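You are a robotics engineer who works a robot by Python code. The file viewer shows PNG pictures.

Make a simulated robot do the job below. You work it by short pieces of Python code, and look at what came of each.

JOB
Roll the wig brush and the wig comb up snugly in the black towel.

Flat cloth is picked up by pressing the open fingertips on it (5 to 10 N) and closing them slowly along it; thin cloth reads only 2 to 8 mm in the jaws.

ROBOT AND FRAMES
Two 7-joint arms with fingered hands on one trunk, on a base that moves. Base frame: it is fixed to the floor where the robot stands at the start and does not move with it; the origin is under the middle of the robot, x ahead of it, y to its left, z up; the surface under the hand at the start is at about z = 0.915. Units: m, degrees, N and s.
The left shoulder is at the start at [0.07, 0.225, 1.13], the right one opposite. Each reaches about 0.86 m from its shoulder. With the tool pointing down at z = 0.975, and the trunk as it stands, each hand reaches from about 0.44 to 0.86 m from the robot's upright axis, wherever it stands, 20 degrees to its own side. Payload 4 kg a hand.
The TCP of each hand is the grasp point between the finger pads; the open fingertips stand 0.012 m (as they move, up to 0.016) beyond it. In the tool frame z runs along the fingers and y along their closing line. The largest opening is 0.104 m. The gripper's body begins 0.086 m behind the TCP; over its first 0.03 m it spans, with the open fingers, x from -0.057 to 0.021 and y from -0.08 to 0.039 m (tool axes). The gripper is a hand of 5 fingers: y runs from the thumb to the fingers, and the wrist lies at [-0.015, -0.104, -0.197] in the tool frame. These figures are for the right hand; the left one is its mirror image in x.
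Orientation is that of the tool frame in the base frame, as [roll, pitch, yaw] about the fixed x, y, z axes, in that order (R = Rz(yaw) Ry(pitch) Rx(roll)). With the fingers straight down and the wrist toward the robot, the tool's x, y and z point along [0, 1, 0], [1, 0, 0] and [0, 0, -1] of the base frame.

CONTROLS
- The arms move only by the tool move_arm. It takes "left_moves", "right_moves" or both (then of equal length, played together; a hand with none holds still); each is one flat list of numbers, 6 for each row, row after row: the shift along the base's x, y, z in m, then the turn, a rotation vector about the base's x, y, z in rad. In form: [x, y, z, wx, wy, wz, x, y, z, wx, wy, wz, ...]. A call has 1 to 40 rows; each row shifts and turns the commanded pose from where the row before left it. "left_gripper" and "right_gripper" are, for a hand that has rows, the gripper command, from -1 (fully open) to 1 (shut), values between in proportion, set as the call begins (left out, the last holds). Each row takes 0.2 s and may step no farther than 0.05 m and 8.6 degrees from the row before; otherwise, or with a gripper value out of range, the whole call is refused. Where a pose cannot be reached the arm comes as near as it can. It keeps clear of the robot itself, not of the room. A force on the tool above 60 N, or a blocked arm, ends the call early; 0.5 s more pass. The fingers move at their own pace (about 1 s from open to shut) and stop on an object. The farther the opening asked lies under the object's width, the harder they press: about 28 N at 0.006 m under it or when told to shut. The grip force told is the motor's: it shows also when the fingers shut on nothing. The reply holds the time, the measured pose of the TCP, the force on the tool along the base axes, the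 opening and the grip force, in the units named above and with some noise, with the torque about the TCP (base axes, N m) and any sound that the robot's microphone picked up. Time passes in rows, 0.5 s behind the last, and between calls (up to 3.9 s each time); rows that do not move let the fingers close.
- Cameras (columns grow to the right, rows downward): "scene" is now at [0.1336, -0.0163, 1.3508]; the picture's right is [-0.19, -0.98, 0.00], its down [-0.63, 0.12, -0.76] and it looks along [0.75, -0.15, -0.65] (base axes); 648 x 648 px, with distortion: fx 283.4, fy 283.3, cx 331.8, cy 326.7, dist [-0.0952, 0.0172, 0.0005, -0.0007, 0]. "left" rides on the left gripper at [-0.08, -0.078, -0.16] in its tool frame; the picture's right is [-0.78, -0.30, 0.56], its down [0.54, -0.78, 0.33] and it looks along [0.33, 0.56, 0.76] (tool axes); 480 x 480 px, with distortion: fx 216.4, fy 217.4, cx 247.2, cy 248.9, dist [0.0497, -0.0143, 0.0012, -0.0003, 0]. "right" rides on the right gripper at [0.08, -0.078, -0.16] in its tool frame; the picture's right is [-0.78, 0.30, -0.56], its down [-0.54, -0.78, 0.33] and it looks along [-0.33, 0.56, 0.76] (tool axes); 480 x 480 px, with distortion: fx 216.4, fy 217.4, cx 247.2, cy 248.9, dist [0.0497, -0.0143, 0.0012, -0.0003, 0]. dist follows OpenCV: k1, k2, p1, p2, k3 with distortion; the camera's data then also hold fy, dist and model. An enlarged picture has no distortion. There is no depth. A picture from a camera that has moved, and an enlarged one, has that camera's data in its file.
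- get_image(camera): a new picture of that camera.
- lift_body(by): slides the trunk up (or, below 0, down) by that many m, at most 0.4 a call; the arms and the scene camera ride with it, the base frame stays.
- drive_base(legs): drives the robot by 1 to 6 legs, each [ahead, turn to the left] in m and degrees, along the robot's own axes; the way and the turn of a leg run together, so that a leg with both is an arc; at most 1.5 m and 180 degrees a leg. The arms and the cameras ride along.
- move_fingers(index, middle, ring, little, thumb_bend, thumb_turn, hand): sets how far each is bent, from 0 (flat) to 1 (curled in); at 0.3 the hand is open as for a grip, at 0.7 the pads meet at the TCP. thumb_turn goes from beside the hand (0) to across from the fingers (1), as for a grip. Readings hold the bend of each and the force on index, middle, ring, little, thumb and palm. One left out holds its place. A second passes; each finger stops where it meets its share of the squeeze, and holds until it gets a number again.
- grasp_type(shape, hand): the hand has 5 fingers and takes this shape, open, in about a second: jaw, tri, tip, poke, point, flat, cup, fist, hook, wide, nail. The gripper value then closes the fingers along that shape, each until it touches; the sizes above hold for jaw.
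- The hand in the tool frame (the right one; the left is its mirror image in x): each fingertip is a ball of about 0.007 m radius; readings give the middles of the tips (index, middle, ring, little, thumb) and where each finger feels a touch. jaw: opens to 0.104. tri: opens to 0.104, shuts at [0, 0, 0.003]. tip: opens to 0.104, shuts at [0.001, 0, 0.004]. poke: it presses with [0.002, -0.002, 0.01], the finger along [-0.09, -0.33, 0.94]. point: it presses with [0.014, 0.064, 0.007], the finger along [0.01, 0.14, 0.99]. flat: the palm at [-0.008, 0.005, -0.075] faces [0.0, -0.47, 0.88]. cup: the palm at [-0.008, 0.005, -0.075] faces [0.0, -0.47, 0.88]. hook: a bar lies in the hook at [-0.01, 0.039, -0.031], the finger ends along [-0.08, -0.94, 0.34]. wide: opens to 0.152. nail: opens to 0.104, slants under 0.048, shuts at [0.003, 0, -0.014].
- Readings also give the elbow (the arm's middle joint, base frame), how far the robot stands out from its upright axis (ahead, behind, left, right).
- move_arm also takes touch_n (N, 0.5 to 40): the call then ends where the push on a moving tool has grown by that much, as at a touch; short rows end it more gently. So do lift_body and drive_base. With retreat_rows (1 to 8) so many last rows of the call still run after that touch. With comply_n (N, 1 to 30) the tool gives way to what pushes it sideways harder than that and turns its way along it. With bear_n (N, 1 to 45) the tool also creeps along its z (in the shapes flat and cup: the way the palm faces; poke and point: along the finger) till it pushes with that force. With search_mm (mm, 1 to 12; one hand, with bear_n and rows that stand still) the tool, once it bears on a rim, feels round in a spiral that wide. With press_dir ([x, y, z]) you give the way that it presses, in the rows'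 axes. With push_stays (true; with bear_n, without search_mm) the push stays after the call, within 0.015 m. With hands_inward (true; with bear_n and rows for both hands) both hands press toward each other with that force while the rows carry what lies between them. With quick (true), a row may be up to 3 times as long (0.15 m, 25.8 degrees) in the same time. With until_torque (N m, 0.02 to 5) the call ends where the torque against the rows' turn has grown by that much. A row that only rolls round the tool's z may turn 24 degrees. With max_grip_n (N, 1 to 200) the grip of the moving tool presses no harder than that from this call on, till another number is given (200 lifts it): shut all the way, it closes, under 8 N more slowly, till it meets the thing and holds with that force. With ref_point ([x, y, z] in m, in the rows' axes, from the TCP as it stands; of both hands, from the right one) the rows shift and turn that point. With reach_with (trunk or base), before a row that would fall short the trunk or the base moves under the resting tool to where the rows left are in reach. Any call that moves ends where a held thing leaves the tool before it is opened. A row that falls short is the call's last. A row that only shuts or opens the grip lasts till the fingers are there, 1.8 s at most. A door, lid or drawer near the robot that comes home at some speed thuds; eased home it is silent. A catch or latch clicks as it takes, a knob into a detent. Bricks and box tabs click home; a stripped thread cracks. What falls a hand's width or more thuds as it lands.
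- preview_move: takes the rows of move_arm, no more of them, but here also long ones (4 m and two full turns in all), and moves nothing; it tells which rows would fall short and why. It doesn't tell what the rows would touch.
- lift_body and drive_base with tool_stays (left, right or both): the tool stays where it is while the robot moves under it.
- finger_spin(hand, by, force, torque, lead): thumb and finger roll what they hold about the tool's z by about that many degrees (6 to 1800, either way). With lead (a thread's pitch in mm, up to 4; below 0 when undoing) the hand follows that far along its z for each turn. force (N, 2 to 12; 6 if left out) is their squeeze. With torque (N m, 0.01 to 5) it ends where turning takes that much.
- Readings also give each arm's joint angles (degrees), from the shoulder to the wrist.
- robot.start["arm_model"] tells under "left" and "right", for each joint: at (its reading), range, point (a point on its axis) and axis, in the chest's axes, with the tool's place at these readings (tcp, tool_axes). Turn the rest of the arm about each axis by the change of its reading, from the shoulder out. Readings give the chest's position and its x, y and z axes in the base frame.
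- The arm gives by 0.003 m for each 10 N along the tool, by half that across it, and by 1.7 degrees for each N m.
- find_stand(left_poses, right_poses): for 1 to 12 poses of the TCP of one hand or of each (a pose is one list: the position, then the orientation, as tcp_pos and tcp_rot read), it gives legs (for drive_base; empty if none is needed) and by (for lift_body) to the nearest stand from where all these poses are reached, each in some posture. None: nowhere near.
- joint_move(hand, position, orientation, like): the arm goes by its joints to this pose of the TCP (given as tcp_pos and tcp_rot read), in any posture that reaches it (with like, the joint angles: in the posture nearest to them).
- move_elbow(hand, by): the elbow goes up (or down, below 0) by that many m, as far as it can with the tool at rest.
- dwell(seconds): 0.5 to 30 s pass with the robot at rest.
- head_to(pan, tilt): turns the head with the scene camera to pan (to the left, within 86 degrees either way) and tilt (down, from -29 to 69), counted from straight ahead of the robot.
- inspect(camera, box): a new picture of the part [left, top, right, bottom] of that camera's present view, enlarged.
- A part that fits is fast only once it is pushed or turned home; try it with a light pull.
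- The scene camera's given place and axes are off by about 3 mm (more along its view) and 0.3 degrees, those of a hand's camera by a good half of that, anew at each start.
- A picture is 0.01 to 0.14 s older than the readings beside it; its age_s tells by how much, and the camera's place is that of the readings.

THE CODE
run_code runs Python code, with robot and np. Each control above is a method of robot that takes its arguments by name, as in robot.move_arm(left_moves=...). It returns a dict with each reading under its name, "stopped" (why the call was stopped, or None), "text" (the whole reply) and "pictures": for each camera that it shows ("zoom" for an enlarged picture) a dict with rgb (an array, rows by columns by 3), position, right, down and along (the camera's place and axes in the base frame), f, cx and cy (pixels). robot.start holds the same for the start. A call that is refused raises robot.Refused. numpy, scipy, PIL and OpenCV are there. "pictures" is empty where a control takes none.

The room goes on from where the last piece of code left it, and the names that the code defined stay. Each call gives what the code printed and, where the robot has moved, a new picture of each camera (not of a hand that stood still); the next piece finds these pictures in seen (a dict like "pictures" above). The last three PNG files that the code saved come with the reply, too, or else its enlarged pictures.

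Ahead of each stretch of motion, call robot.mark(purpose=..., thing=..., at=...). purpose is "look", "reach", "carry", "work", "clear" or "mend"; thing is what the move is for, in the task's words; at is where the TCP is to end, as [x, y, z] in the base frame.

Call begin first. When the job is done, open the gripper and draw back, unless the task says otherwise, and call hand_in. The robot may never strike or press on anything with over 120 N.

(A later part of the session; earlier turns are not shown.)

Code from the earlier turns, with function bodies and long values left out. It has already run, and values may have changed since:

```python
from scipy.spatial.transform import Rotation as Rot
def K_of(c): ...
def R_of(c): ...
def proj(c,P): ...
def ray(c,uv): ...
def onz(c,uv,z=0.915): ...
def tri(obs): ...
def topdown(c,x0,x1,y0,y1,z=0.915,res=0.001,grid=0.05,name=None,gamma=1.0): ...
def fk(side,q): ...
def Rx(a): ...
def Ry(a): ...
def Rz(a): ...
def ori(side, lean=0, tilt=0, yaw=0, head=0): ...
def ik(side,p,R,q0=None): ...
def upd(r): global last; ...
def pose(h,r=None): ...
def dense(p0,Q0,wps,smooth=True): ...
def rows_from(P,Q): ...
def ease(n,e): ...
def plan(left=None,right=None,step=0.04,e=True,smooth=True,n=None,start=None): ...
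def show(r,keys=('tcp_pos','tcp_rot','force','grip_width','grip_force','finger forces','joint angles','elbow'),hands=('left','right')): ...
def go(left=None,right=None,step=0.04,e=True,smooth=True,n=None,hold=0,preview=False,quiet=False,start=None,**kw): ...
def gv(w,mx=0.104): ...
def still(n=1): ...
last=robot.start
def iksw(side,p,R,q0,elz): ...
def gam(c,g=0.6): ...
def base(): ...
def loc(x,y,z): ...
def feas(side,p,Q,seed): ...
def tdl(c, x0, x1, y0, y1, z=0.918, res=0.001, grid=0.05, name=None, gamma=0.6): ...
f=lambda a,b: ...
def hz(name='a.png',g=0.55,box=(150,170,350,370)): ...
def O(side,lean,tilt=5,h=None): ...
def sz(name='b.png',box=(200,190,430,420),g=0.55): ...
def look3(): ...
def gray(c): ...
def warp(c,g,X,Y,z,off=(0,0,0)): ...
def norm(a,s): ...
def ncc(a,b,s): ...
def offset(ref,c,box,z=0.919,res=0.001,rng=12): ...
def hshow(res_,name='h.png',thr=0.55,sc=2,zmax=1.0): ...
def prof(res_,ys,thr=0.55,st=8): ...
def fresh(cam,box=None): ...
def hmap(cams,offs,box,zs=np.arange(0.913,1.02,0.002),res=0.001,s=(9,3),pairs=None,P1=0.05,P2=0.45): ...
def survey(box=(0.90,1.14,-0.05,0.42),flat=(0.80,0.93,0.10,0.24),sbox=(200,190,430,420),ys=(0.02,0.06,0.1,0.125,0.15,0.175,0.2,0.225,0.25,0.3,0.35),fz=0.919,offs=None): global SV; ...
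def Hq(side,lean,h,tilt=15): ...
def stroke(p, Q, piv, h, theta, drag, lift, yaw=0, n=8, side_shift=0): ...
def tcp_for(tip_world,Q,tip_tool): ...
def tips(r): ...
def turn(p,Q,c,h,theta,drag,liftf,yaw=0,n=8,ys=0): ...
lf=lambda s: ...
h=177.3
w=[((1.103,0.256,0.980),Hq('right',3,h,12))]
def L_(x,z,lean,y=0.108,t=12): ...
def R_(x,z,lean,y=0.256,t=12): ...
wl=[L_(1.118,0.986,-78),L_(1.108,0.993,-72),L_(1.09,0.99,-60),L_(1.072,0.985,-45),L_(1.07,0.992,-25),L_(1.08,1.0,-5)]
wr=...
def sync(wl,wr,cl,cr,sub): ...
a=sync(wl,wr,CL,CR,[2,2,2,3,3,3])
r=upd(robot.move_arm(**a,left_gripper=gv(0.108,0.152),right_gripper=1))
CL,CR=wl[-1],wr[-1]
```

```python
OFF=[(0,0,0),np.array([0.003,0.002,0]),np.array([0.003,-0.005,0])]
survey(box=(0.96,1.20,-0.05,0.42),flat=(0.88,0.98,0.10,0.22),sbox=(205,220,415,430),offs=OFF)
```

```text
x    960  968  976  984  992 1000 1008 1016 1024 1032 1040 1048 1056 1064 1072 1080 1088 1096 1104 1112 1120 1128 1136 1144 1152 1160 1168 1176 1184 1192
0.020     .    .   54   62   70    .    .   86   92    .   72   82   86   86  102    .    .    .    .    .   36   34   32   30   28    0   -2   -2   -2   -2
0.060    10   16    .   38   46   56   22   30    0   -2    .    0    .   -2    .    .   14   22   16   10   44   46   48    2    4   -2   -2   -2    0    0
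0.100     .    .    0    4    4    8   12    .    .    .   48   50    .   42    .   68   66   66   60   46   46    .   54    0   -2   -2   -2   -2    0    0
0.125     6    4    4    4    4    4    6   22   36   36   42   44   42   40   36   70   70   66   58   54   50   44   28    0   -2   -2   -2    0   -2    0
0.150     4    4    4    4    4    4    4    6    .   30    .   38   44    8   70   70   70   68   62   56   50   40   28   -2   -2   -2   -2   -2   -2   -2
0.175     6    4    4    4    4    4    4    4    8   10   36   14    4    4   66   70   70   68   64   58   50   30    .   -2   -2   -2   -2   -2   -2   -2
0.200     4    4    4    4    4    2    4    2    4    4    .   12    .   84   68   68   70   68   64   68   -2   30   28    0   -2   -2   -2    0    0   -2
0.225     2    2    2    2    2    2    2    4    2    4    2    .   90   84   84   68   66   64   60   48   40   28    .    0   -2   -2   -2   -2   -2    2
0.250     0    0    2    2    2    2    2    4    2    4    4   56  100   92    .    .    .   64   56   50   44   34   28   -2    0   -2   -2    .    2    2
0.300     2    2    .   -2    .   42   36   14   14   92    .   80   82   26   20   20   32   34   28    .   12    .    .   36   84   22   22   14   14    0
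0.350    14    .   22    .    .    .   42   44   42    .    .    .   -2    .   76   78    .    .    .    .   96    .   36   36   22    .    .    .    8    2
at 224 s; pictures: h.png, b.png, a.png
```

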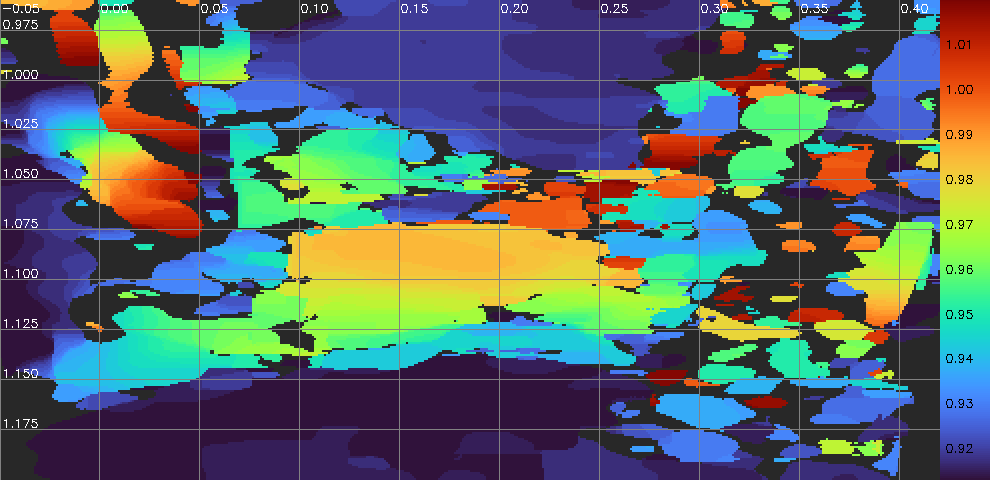

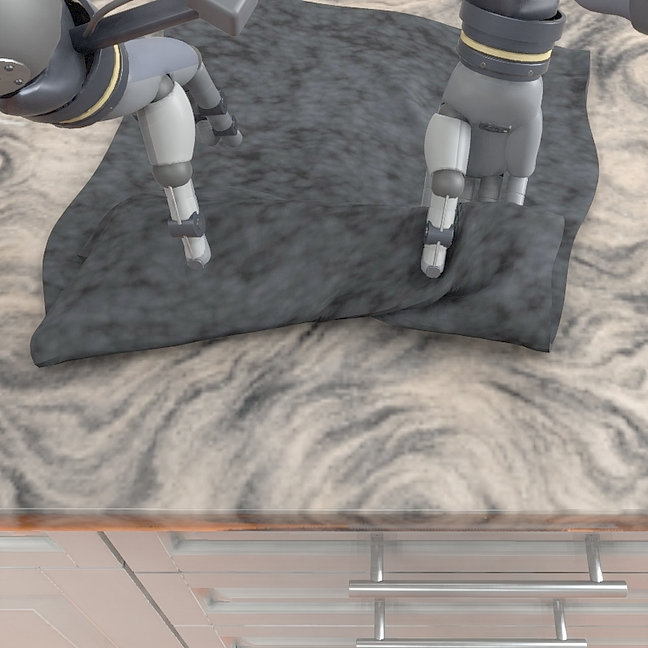

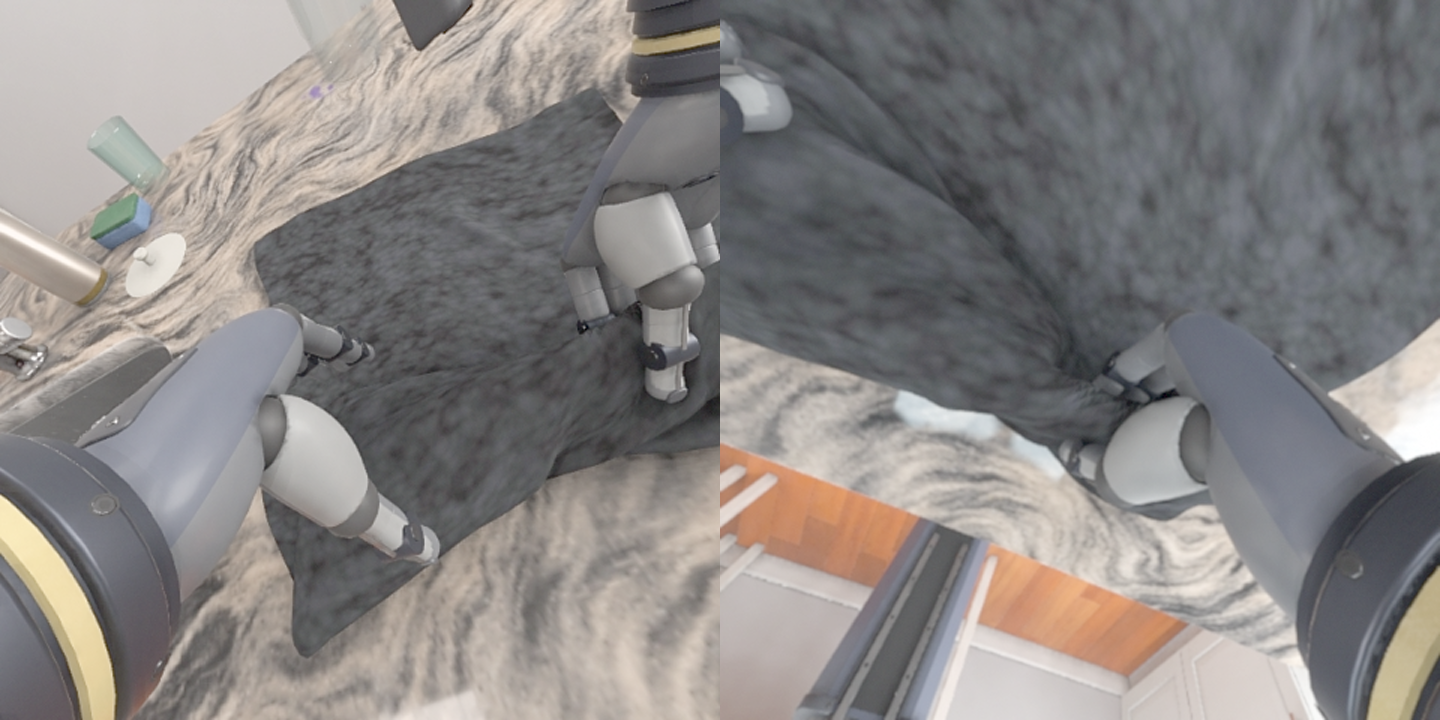

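```python
import inspect as _ins
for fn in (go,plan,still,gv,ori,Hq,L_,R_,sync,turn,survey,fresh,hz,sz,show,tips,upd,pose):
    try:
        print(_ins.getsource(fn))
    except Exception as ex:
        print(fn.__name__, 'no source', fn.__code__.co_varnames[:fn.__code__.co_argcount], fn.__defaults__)
print(CL,CR,h)
from PIL import Image
for cam in ('scene','left','right'):
    r=robot.get_image(camera=cam)
    Image.fromarray(gam(r['pictures'][cam]['rgb'])).save(f'/tmp/now_{cam}.png')
```

```text
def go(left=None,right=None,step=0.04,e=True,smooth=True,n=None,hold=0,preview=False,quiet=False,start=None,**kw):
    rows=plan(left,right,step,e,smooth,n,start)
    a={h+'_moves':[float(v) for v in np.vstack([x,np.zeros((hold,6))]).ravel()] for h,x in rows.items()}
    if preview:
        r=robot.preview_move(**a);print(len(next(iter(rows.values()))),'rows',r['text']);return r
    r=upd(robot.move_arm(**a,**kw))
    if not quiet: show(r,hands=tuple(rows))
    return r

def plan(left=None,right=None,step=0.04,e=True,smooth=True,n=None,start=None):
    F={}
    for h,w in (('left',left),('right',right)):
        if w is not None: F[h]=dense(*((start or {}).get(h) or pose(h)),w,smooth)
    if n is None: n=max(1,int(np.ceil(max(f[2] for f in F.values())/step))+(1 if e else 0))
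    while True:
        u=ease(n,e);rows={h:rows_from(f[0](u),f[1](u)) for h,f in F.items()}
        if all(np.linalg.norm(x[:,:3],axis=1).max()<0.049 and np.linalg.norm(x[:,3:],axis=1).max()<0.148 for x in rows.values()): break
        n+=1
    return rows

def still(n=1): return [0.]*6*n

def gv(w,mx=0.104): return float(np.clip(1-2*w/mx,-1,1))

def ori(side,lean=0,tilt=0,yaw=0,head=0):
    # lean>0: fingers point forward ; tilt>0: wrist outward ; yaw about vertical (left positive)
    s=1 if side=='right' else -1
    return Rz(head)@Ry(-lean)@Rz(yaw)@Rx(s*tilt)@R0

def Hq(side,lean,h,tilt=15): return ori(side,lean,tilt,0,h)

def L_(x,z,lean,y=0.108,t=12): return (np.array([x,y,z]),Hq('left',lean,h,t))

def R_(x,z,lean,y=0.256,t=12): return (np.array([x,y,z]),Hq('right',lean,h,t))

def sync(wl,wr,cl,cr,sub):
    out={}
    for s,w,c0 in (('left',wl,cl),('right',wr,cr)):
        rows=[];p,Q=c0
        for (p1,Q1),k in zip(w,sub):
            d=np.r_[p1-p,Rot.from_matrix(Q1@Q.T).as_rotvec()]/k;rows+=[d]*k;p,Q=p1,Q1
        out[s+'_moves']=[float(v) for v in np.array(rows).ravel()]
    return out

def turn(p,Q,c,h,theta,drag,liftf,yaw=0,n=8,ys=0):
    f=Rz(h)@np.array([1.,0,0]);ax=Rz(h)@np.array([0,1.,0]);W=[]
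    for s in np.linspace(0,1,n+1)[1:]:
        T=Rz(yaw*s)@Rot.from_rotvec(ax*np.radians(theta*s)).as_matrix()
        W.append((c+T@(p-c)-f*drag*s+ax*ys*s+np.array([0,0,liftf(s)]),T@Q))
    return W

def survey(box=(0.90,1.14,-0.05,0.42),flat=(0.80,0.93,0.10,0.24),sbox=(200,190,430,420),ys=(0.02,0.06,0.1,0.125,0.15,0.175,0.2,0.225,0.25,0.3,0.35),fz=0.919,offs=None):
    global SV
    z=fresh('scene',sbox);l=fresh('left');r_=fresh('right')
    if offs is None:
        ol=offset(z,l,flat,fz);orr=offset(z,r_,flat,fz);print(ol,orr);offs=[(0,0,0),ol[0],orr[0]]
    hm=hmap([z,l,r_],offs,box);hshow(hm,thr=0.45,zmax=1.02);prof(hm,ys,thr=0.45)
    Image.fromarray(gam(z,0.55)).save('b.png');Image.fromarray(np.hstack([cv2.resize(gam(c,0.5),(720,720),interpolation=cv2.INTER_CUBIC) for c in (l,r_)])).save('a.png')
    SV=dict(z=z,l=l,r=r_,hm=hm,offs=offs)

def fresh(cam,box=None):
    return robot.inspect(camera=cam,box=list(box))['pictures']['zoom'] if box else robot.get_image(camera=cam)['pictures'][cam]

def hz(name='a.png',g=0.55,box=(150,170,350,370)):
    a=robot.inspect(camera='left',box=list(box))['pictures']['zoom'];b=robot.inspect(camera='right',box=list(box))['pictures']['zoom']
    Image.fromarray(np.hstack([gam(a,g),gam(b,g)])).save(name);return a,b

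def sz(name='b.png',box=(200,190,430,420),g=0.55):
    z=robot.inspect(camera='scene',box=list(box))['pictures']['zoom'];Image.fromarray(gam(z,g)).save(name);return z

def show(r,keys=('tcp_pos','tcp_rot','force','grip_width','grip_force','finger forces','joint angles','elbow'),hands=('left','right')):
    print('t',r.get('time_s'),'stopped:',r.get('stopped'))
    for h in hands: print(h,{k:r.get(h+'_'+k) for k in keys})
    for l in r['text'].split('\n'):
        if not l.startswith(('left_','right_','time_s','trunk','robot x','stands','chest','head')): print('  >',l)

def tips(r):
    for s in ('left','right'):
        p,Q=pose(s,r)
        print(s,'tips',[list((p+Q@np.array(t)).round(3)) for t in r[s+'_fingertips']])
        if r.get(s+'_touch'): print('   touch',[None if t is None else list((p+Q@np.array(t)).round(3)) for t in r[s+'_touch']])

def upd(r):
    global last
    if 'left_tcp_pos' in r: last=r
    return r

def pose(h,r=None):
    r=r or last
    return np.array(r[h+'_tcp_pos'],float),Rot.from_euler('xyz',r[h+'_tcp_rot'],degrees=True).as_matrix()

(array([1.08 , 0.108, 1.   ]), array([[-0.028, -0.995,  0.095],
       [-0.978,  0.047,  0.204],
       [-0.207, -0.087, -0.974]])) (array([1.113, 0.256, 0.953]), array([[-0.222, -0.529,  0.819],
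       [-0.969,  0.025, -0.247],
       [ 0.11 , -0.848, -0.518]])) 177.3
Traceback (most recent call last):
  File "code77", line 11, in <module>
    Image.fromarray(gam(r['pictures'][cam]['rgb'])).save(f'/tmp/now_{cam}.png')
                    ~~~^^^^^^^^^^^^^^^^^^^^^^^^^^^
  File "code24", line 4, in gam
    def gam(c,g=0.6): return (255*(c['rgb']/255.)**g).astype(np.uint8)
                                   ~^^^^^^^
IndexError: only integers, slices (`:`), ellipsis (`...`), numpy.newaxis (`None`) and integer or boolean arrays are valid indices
at 224 s; pictures: none, as the robot has not moved
```

```python
survey(box=(0.96,1.20,-0.05,0.42),flat=(0.88,0.98,0.10,0.22),sbox=(205,220,415,430),offs=OFF)
```

```text
x    960  968  976  984  992 1000 1008 1016 1024 1032 1040 1048 1056 1064 1072 1080 1088 1096 1104 1112 1120 1128 1136 1144 1152 1160 1168 1176 1184 1192
0.020     .    .   54   62   70    .    .   86   92    .   72   82   86   86   98    .    .    .    .    .   36   34   32   30   28    0   -2   -2   -2   -2
0.060    10   16    .   38   46   56   22   30    0   -2    .    0    .   -2    .    .   14   22   16   10   44   46   48    2    4   -2   -2   -2    0    0
0.100     .    .    0    4    4    8   12    .    .    .   48   50    .   42    .   68   68   66   60   46   46    .   54    0   -2   -2   -2   -2    0    0
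0.125     6    4    4    4    4    4    6   12   36   36   42   46   56   40   36   70   70   66   58   54   50   44   28    0   -2   -2   -2    0   -2    2
0.150     6    4    4    4    4    4    4    6   28   30    .   38   44    8   70   70   70   68   62   56   50   40   28   -2   -2   -2   -2   -2   -2   -2
0.175     6    4    4    4    4    4    4    4    8   10   36   14    6    4   84   70   70   68   64   58   48   30    .   -2   -2   -2   -2   -2   -2   -2
0.200     4    4    4    2    4    2    4    2    4    4    .   12    .   84    .   68   70   68   64   68   -2   30   28    0   -2   -2   -2    0    0   -2
0.225     2    2    2    2    2    2    2    4    2    4    2    .   90   84   84   68   66   64   60   48   40   28    .    0   -2   -2   -2   -2   -2    2
0.250     0    0    2    2    2    2    2    4    2    4    6   56  100   92    .    .    .   64   56   50   44   34   28   -2    0   -2   -2    .    2    2
0.300     2    2    .   -2    .   40   38   14   14   92    .   80   82   26   20   20   32   34   28    .   12    .    .    .   84   22   22   14   14    0
0.350    14    .   22    .    .    .   42   44   42    .    .    .   -2    .    .   78    .    .    .    .   96    .   36   36   22    .    .    .    8    2
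at 224 s; pictures: h.png, b.png, a.png
```

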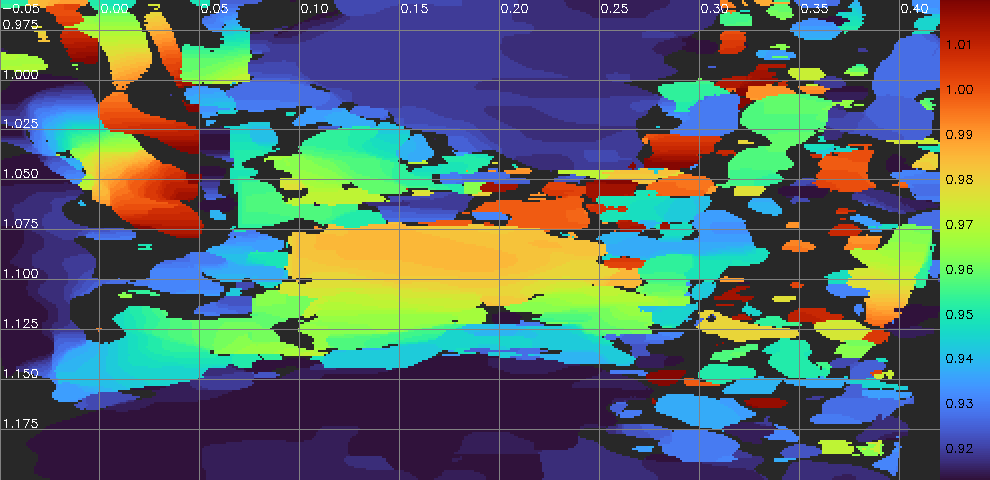

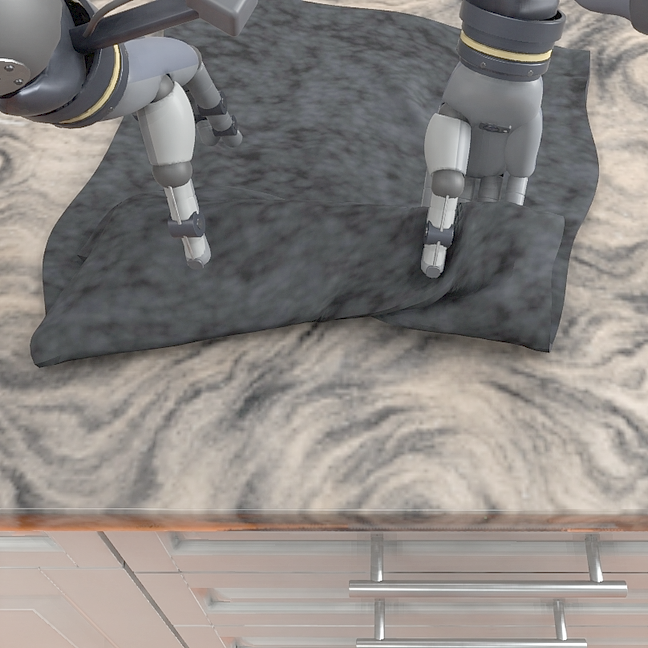

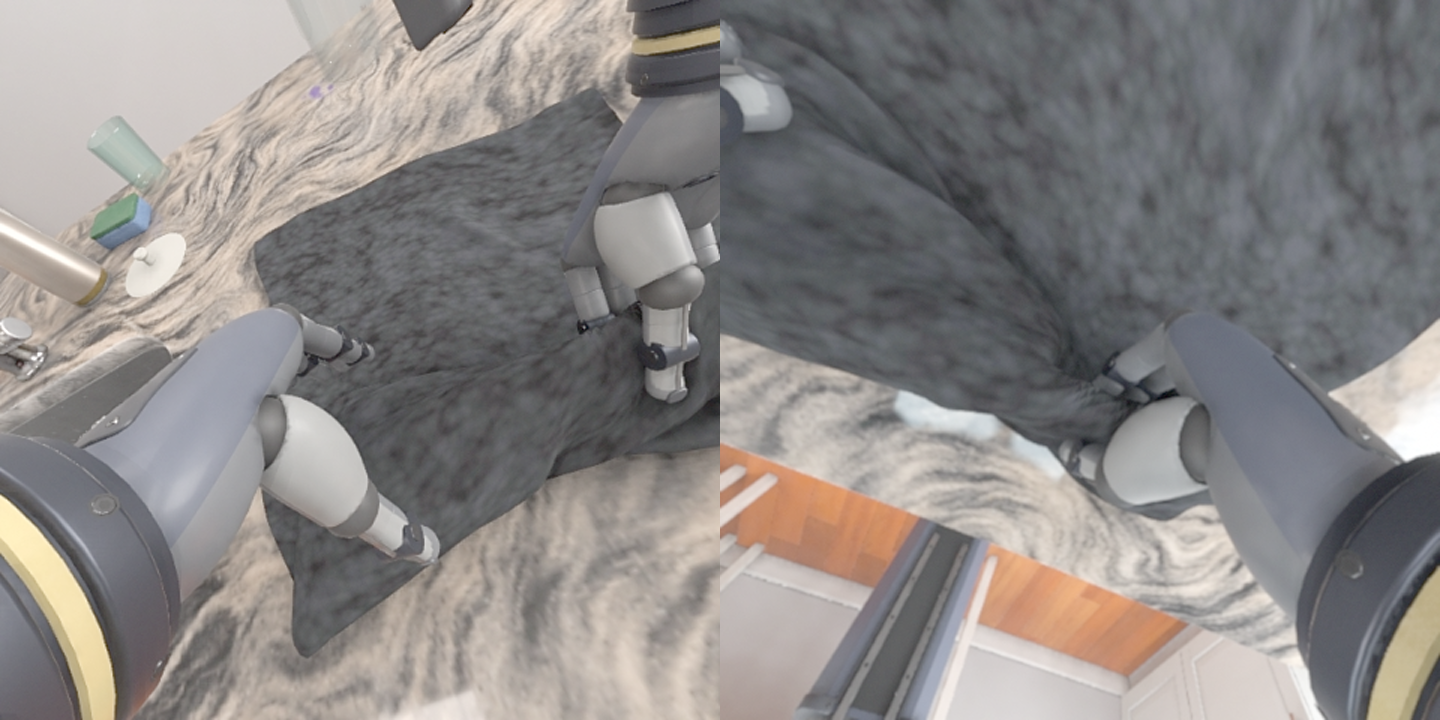

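```python
show(last);tips(last)
a,b=hz('a.png',0.5,box=(120,150,400,430))
z=sz('b.png',box=(200,200,420,420),g=0.5)
print(last['text'])
```

```text
t 224.5 stopped: None
left {'tcp_pos': [1.0799, 0.1077, 1.0021], 'tcp_rot': [-175.3, 12.0, -91.9], 'force': [-0.6, -0.1, -0.6], 'grip_width': 0.1067, 'grip_force': 0.2, 'finger forces': [0.1, 0.0, 0.0, 0.1, 0.0, 0.0], 'joint angles': [87.5, 48.7, -89.5, 116.9, 60.2, -68.5, 77.5], 'elbow': [1.289, -0.2379, 1.2006]}
right {'tcp_pos': [1.1133, 0.2567, 0.9537], 'tcp_rot': [-121.7, -6.3, -102.8], 'force': [-1.1, -0.5, -0.8], 'grip_width': 0.0027, 'grip_force': 17.6, 'finger forces': [0.1, 0.1, 0.0, 0.1, 0.0, 0.0], 'joint angles': [82.4, 17.4, -89.6, 66.7, -74.4, 91.0, -121.7], 'elbow': [1.2341, 0.5299, 1.169]}
  > left joints allow a turn about the tool's z of: [210.0, -120.0]
  > right joints allow a turn about the tool's z of: [50.0, -50.0]
left tips [[1.024, 0.116, 0.996], [1.018, 0.101, 0.993], [1.018, 0.083, 0.992], [1.019, 0.064, 1.008], [1.141, 0.105, 1.007]]
right tips [[1.11, 0.251, 0.943], [1.116, 0.266, 0.947], [1.117, 0.283, 0.95], [1.111, 0.3, 0.952], [1.121, 0.256, 0.961]]
time_s: 224.5
left_tcp_pos: [1.0799, 0.1077, 1.0021]
left_tcp_rot: [-175.3, 12.0, -91.9]
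left_force: [-0.6, -0.1, -0.6]
left_wrist_torque: [0.01, -0.01, -0.01]
left_grip_width: 0.1067
left_grip_force: 0.2
left_shape: wide
left_bend: [0.31, 0.29, 0.29, 0.31, 0.36, 0.97]
left_finger forces: [0.1, 0.0, 0.0, 0.1, 0.0, 0.0]
left_fingertips: [[-0.0054, 0.057, 0.0027], [0.0109, 0.0622, 0.0024], [0.028, 0.0613, -0.0008], [0.0434, 0.0582, -0.0196], [-0.0001, -0.0615, -0.0001]]
left_joint angles: [87.5, 48.7, -89.5, 116.9, 60.2, -68.5, 77.5]
left_elbow: [1.289, -0.2379, 1.2006]
right_tcp_pos: [1.1133, 0.2567, 0.9537]
right_tcp_rot: [-121.7, -6.3, -102.8]
right_force: [-1.1, -0.5, -0.8]
right_wrist_torque: [0.02, 0.03, -0.03]
right_grip_width: 0.0027
right_grip_force: 17.6
right_shape: jaw
right_bend: [0.67, 0.71, 0.72, 0.71, 0.68, 1.0]
right_finger forces: [0.1, 0.1, 0.0, 0.1, 0.0, 0.0]
right_fingertips: [[0.0049, 0.0105, 0.0039], [-0.0105, 0.0039, 0.0034], [-0.0266, 0.0019, -0.0009], [-0.0416, 0.0035, -0.012], [-0.0001, -0.0108, 0.0029]]
right_joint angles: [82.4, 17.4, -89.6, 66.7, -74.4, 91.0, -121.7]
right_elbow: [1.2341, 0.5299, 1.169]
left joints allow a turn about the tool's z of: [210.0, -120.0]
right joints allow a turn about the tool's z of: [50.0, -50.0]
trunk travel left (down, up): [-0.708, 0.232]
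robot x, y, heading: [1.6142, 0.2107, 178.0]
stands out: [0.666, 0.27, 0.524, 0.372]
chest position: [1.6092, 0.2112, 1.2131]
chest axes: [[-0.9993, 0.038, -0.0001], [-0.038, -0.9993, -0.0001], [-0.0001, -0.0001, 1.0]]
head pan, tilt: [-0.1, 55.0]
at 224 s; pictures: a.png, b.png
```

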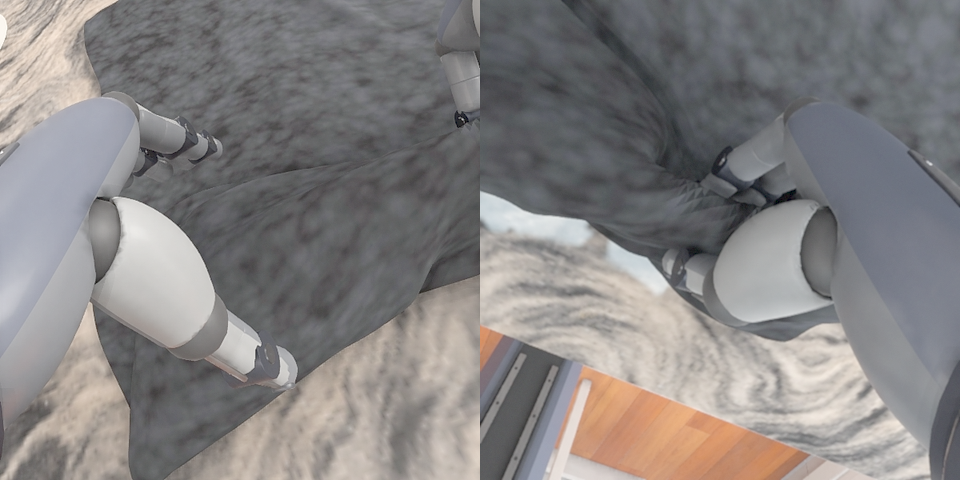

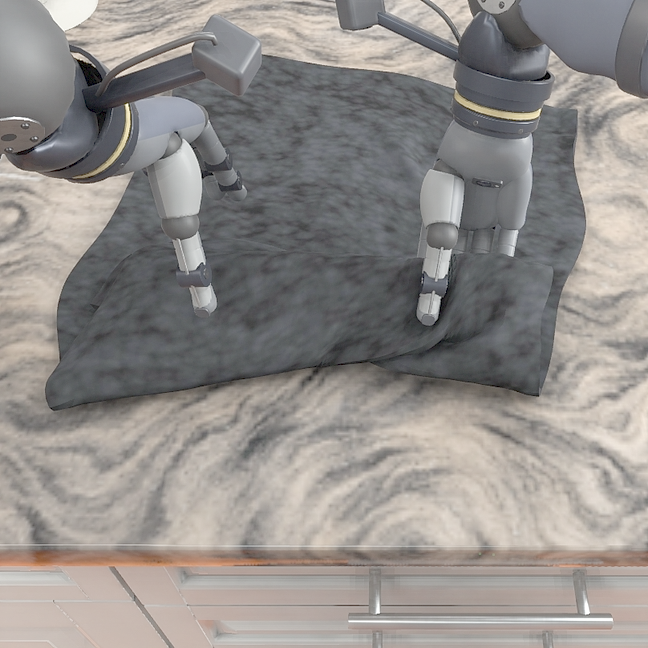

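```python
w1=L_(1.082,0.975,3);w2=L_(1.082,0.932,5)
robot.mark(purpose='reach',thing='rolled end of the black towel (at the brush head)',at=[float(v) for v in w2[0]])
r=go(left=[w1,w2],start={'left':CL},step=0.016,left_gripper=gv(0.14,0.152));CL=w2;tips(r)
r=upd(robot.move_arm(left_moves=still(12),left_gripper=gv(0.03,0.152),max_grip_n=16));show(r);tips(r)
hz('a.png',0.5,box=(120,150,400,430));z=sz('b.png',box=(200,200,420,420),g=0.5)
```

```text
t 226.4 stopped: None
left {'tcp_pos': [1.0815, 0.1079, 0.9329], 'tcp_rot': [175.0, 11.9, -94.0], 'force': [-0.3, -0.3, 0.5], 'grip_width': 0.1413, 'grip_force': 0.1, 'finger forces': [0.0, 0.0, 0.0, 0.0, 0.0, 0.0], 'joint angles': [77.5, 50.0, -94.8, 120.5, 34.7, -61.9, 88.2], 'elbow': [1.3013, -0.2445, 1.1603]}
  > left joints allow a turn about the tool's z of: [40.0, -110.0]
left tips [[1.006, 0.116, 0.95], [1.005, 0.099, 0.945], [1.003, 0.082, 0.945], [1.009, 0.062, 0.962], [1.16, 0.102, 0.936]]
right tips [[1.109, 0.251, 0.943], [1.116, 0.266, 0.947], [1.117, 0.283, 0.949], [1.11, 0.3, 0.952], [1.121, 0.256, 0.961]]
t 229.6 stopped: None
left {'tcp_pos': [1.0814, 0.1075, 0.9332], 'tcp_rot': [174.4, 11.9, -94.0], 'force': [-1.1, -3.4, 0.5], 'grip_width': 0.0466, 'grip_force': 16.3, 'finger forces': [0.0, 0.0, 0.1, 0.4, 0.1, 0.0], 'joint angles': [77.2, 50.2, -94.7, 120.9, 33.9, -62.0, 88.6], 'elbow': [1.3019, -0.2419, 1.1617]}
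right {'tcp_pos': [1.1119, 0.2578, 0.9523], 'tcp_rot': [-121.5, -6.3, -102.9], 'force': [0.2, 3.3, 1.3], 'grip_width': 0.0031, 'grip_force': 18.3, 'finger forces': [0.0, 0.0, 0.0, 0.0, 0.1, 0.0], 'joint angles': [82.3, 17.5, -89.6, 66.7, -74.4, 91.0, -121.8], 'elbow': [1.2335, 0.5325, 1.1726]}
  > left joints allow a turn about the tool's z of: [40.0, -110.0]
left tips [[1.054, 0.116, 0.934], [1.054, 0.099, 0.93], [1.052, 0.082, 0.93], [1.05, 0.065, 0.939], [1.117, 0.106, 0.928]]
   touch [None, None, None, [1.053, 0.057, 0.958], None]
right tips [[1.11, 0.252, 0.942], [1.115, 0.267, 0.946], [1.117, 0.284, 0.947], [1.109, 0.301, 0.951], [1.119, 0.256, 0.959]]
at 232 s; pictures: scene, left, a.png, b.png
```

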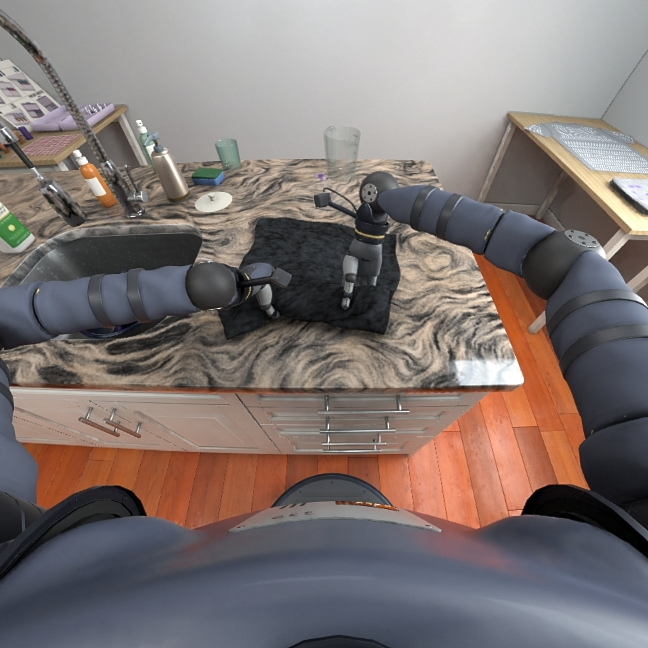

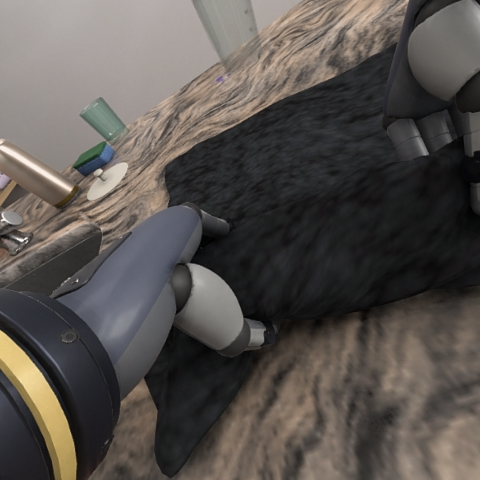

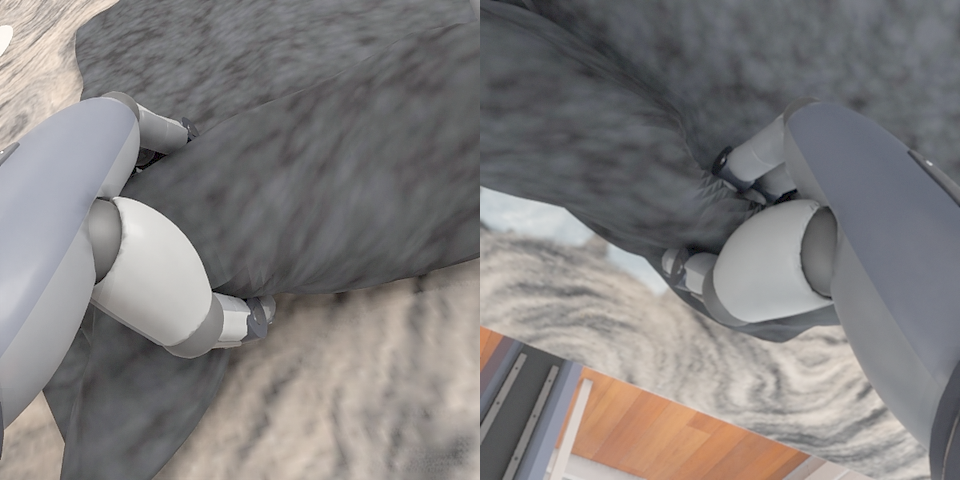

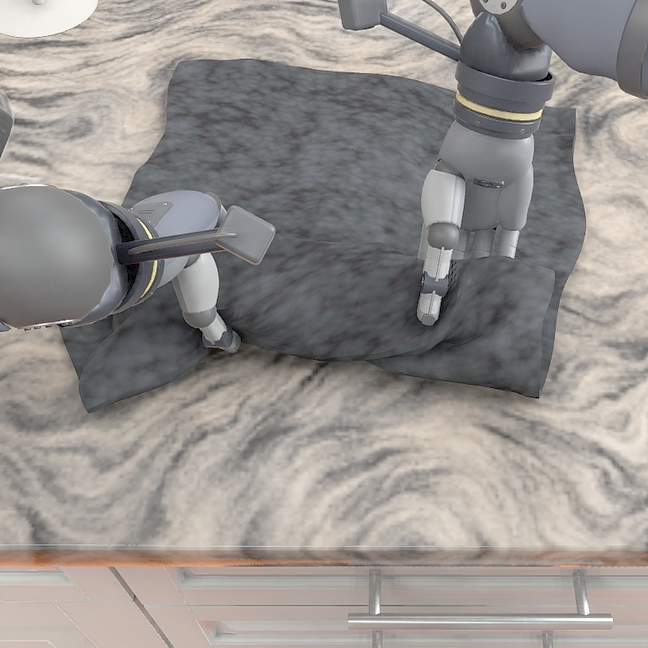

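```python
survey(box=(0.96,1.20,-0.05,0.42),flat=(0.88,0.98,0.10,0.22),sbox=(205,220,415,430),offs=OFF)
print(last['left_bend'],last['left_fingertips'])
```

```text
x    960  968  976  984  992 1000 1008 1016 1024 1032 1040 1048 1056 1064 1072 1080 1088 1096 1104 1112 1120 1128 1136 1144 1152 1160 1168 1176 1184 1192
0.020    -2    .   52    .   90    .   66    .    .    .   -2    2    .    .   64   70    .    .    .    .    .    .    .    .   24   -2    .    .    .    .
0.060     .    .    .   98    2    6   30   36   24   18   30   28   30   38    .    6    .   20   18    .   48   36   -2   -2   -2   -2   -2   -2   -2    0
0.100    86    .  104   -2    .    .    .    .   38   52   92   96  104   46   98  104    .   52   52   58   76   -2   -2   -2   -2   -2   -2    0    2    0
0.125    12   16    6    6    .    .   -2   62   14   22   78    .   68   68   68   66   66   64   64   58   52   -2   -2   -2   -2   -2   -2    0    0    0
0.150     6    6    6    6    4   20   20   36    4   46   54   12   64   66   66   66   64   64   62   56   54   -2   -2   -2   -2   -2   -2   -2   -2    2
0.175     8    8    8    6    6    6    0    .    .    6    8    6   58   64   66   66   64   62   58   50   46   -2   -2   -2   -2   -2    0    0    0    2
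0.200     6    6    6    6    4    4   42    .    2    .    .    6   54   62   62   64   64   62   56   50   30   28   -2   -2   -2   -2    0    0    2    2
0.225     4    4    4    4    4    6   36   30   30   -2  104    .   50   60   62   64   64   62   54   50   38   30   -2    .   -2   -2    .    2    2    2
0.250     4    4    4    4    4    6   62    .   44    .   56   52   46   92   24   58   18   18    0    6    6    .    .    .   26   28    .    .    2    2
0.300     4    6    6    6    .    .   60   56   56   22   70    .   46   44   16    .    .   36    .    .    .   16    .    .    .   22   22   14   14    2
0.350    18   16   16    .   18    6   -2   28    .    .    .    .    .   40    .    .   54    .   88    .    .    .   32   32   20    .    .    .    8    2
[0.54, 0.55, 0.55, 0.54, 0.5, 1.0] [[-0.0068, 0.0279, 0.0036], [0.011, 0.0269, 0.0037], [0.0278, 0.0272, 0.0002], [0.0425, 0.0295, -0.0124], [0.0002, -0.0363, 0.0019]]
at 238 s; pictures: h.png, b.png, a.png
```

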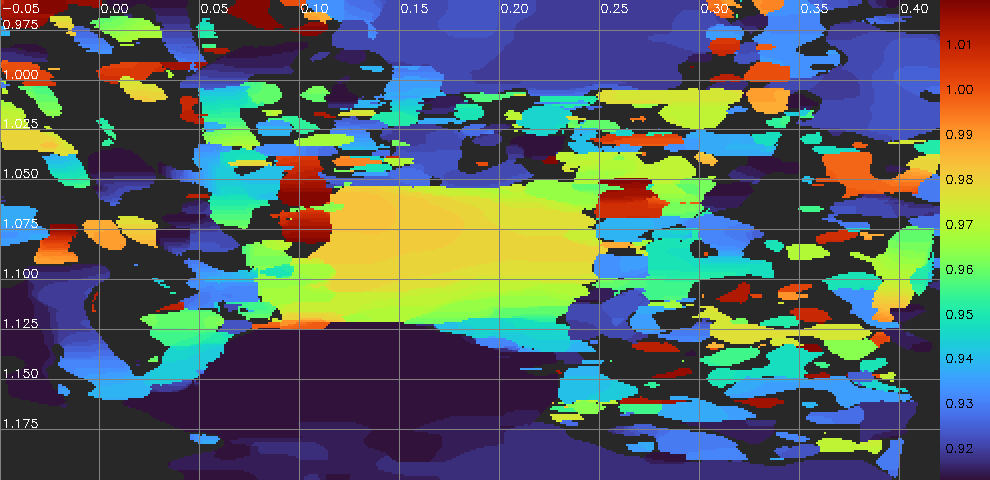

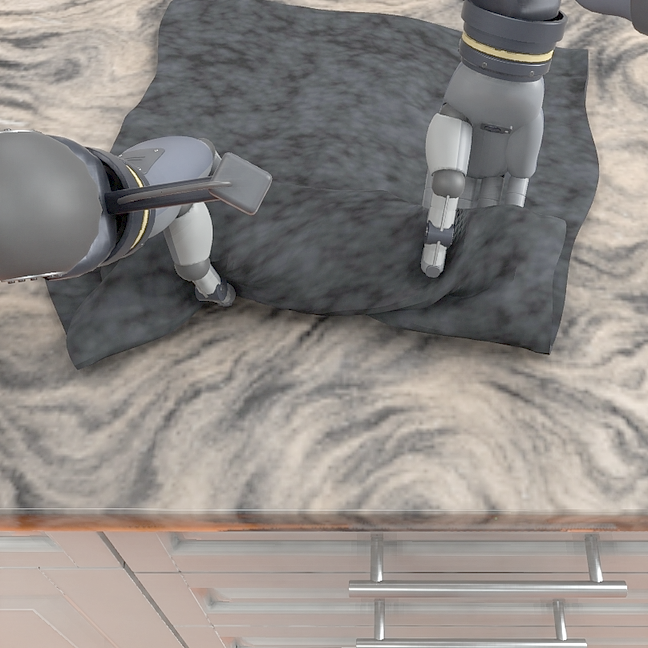

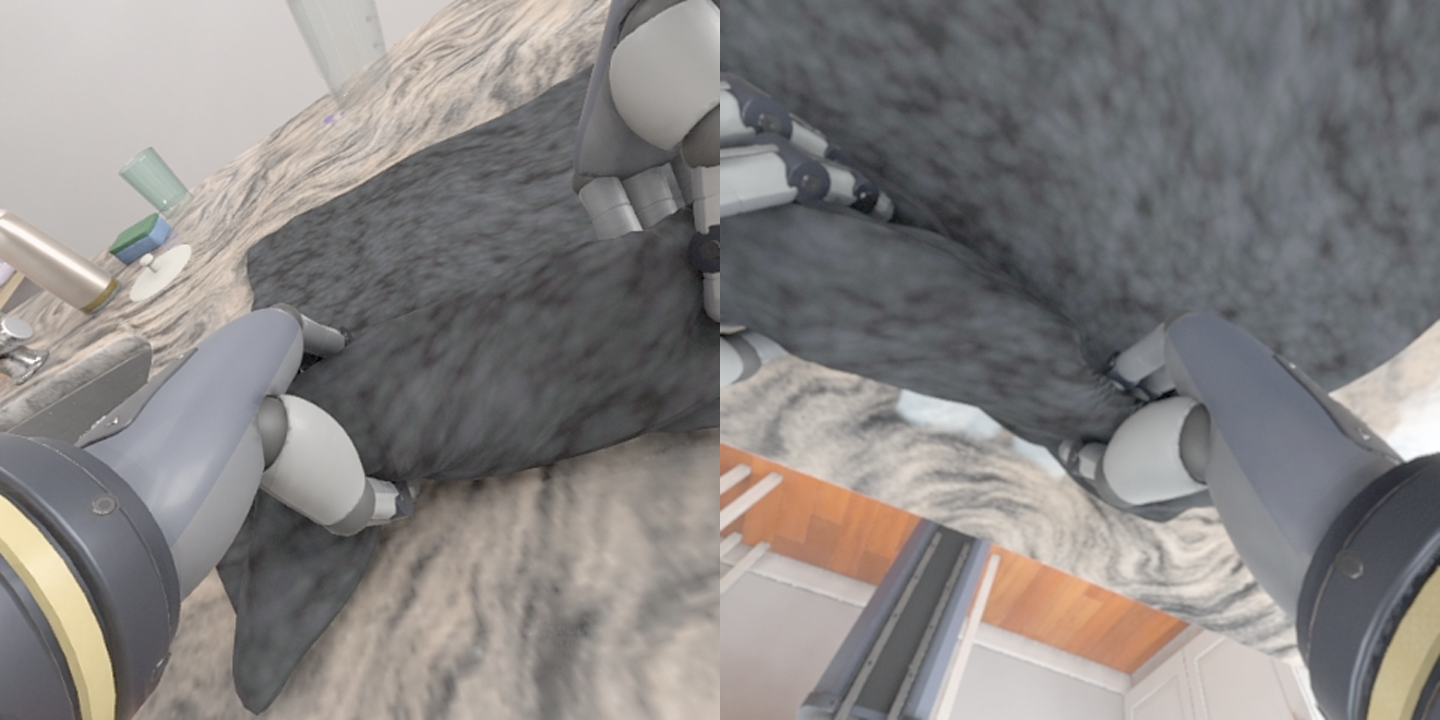

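```python
def LC(xc,zc,lean,d=0.03,y=0.108,t=12):
    a=np.radians(lean);return L_(xc-d*np.sin(a),zc-d*np.cos(a),lean,y,t)
def RC(xc,zc,lean,d=0.03,y=0.256,t=12):
    a=np.radians(lean);return R_(xc-d*np.sin(a),zc-d*np.cos(a),lean,y,t)
wl=[CL,LC(1.086,0.964,-5),LC(1.089,0.969,-25),LC(1.094,0.977,-50),LC(1.099,0.983,-72),LC(1.10,0.984,-80)]
wr=[R_(1.104,0.957,-38),R_(1.095,0.968,-22),R_(1.088,0.988,-6),R_(1.086,1.0,4),R_(1.086,1.003,7),R_(1.086,1.003,8)]
a=sync(wl,wr,CL,CR,[3,2,3,3,3,2])
print(robot.preview_move(**a)['text'])
robot.mark(purpose='work',thing='black towel with wig brush and wig comb (roll on)',at=[float(v) for v in wl[-1][0]])
r=upd(robot.move_arm(**a,right_gripper=gv(0.095)));CL=wl[-1];CR=wr[-1];show(r);tips(r)
survey(box=(0.96,1.20,-0.05,0.42),flat=(0.88,0.98,0.10,0.22),sbox=(205,220,415,430),offs=OFF)
```

```text
every row is in reach
left fingertips at the last pose, as now bent (base frame): [[1.128, 0.116, 0.953], [1.131, 0.098, 0.955], [1.13, 0.08, 0.954], [1.12, 0.065, 0.952], [1.138, 0.108, 1.014]]
right fingertips at the last pose, as now bent (base frame): [[1.076, 0.251, 1.002], [1.081, 0.267, 0.999], [1.083, 0.284, 0.998], [1.085, 0.3, 1.007], [1.095, 0.254, 1.0]]
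t 246.3 stopped: None
left {'tcp_pos': [1.1279, 0.1072, 0.9788], 'tcp_rot': [-100.2, 2.1, -80.7], 'force': [-0.4, 0.4, -1.7], 'grip_width': 0.0413, 'grip_force': 15.7, 'finger forces': [0.1, 0.1, 0.0, 0.0, 0.0, 0.1], 'joint angles': [80.4, 22.1, -90.4, 55.6, 117.3, -110.3, 48.1], 'elbow': [1.2165, -0.104, 1.1629]}
right {'tcp_pos': [1.0843, 0.2564, 1.0031], 'tcp_rot': [171.9, -12.0, -91.0], 'force': [0.8, -0.2, 0.1], 'grip_width': 0.0939, 'grip_force': 0.0, 'finger forces': [0.0, 0.1, 0.0, 0.0, 0.1, 0.1], 'joint angles': [90.7, 32.5, -98.3, 119.2, -139.9, 73.5, -79.1], 'elbow': [1.2674, 0.6108, 1.2191]}
  > left joints allow a turn about the tool's z of: [90.0, -30.0]
  > right joints allow a turn about the tool's z of: [290.0, -60.0]
left tips [[1.125, 0.114, 0.953], [1.129, 0.097, 0.958], [1.129, 0.08, 0.959], [1.118, 0.063, 0.954], [1.136, 0.108, 1.011]]
right tips [[1.029, 0.253, 1.007], [1.03, 0.269, 1.005], [1.029, 0.286, 1.005], [1.037, 0.303, 1.017], [1.138, 0.254, 0.993]]
   x    960  968  976  984  992 1000 1008 1016 1024 1032 1040 1048 1056 1064 1072 1080 1088 1096 1104 1112 1120 1128 1136 1144 1152 1160 1168 1176 1184 1192
0.020    46   -2    4    .    4    2   -2    2   10   42    .   10    .   62   84   76   74   96   96   96   36   40    .   24   56    .    .    .    .    .
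0.060    64   -2    .   70   24    .    8    6   -2   -2    .   52   20   60   28    .    .    2    .   58    .    .    .    .    .    .   16    4   16   56
0.100     2    2    2    2    2    8    2    .   -2   78  104    .  104   80   84   92    .   30   52   48    0   -2    2    4    6    6   -2    .   14   18
0.125     4    4    2    2    4    4    2    2    .   96  104  104  104    .   80   92    .   24   54   48   26    2    2    4    4    4    0    4   14   20
0.150     4    4    4    4    4    4    2    0    .    0    .  102   42   32    4    4   98  104  104  104  102   96   94    2    4    4    6    6    6    8
0.175     6    8    8    6    4    4    2    0   -2   10   10    .    .   26    2    0   98  100  102  102   98   92   78    4    4    4    6    6    6    6
0.200     6    8   10    8   10   12    2    0    0   16   22    0   38   18    4    4   90   92   94   92   88   80   72    4    6    6    6    6    6    6
0.225     4    8    6    8   10    6   12   16    4   26   36   14   10    .   -2   -2   84   84   88   90   84   78   66    4    6    6    4    6    6    6
0.250     2    8   14   10    6   10   18   28   12   28   36   20   20   22   38   24   84   82   88    8    .   18   10    6    6    6    4    6    6    6
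0.300    50    .    .    .    .   90    .   54    .    .    .    .   30   20   26    2    .    .   36   24   14   18    8    6    6    6    6    6    6    6
0.350     .    .    .    .    .    .    .    .    .    .    .    .    .    .    .    .    .    .    .   66   72   22   22   26    .    6    .    .    6   18
at 248 s; pictures: scene, right, left, h.png, b.png, a.png
```

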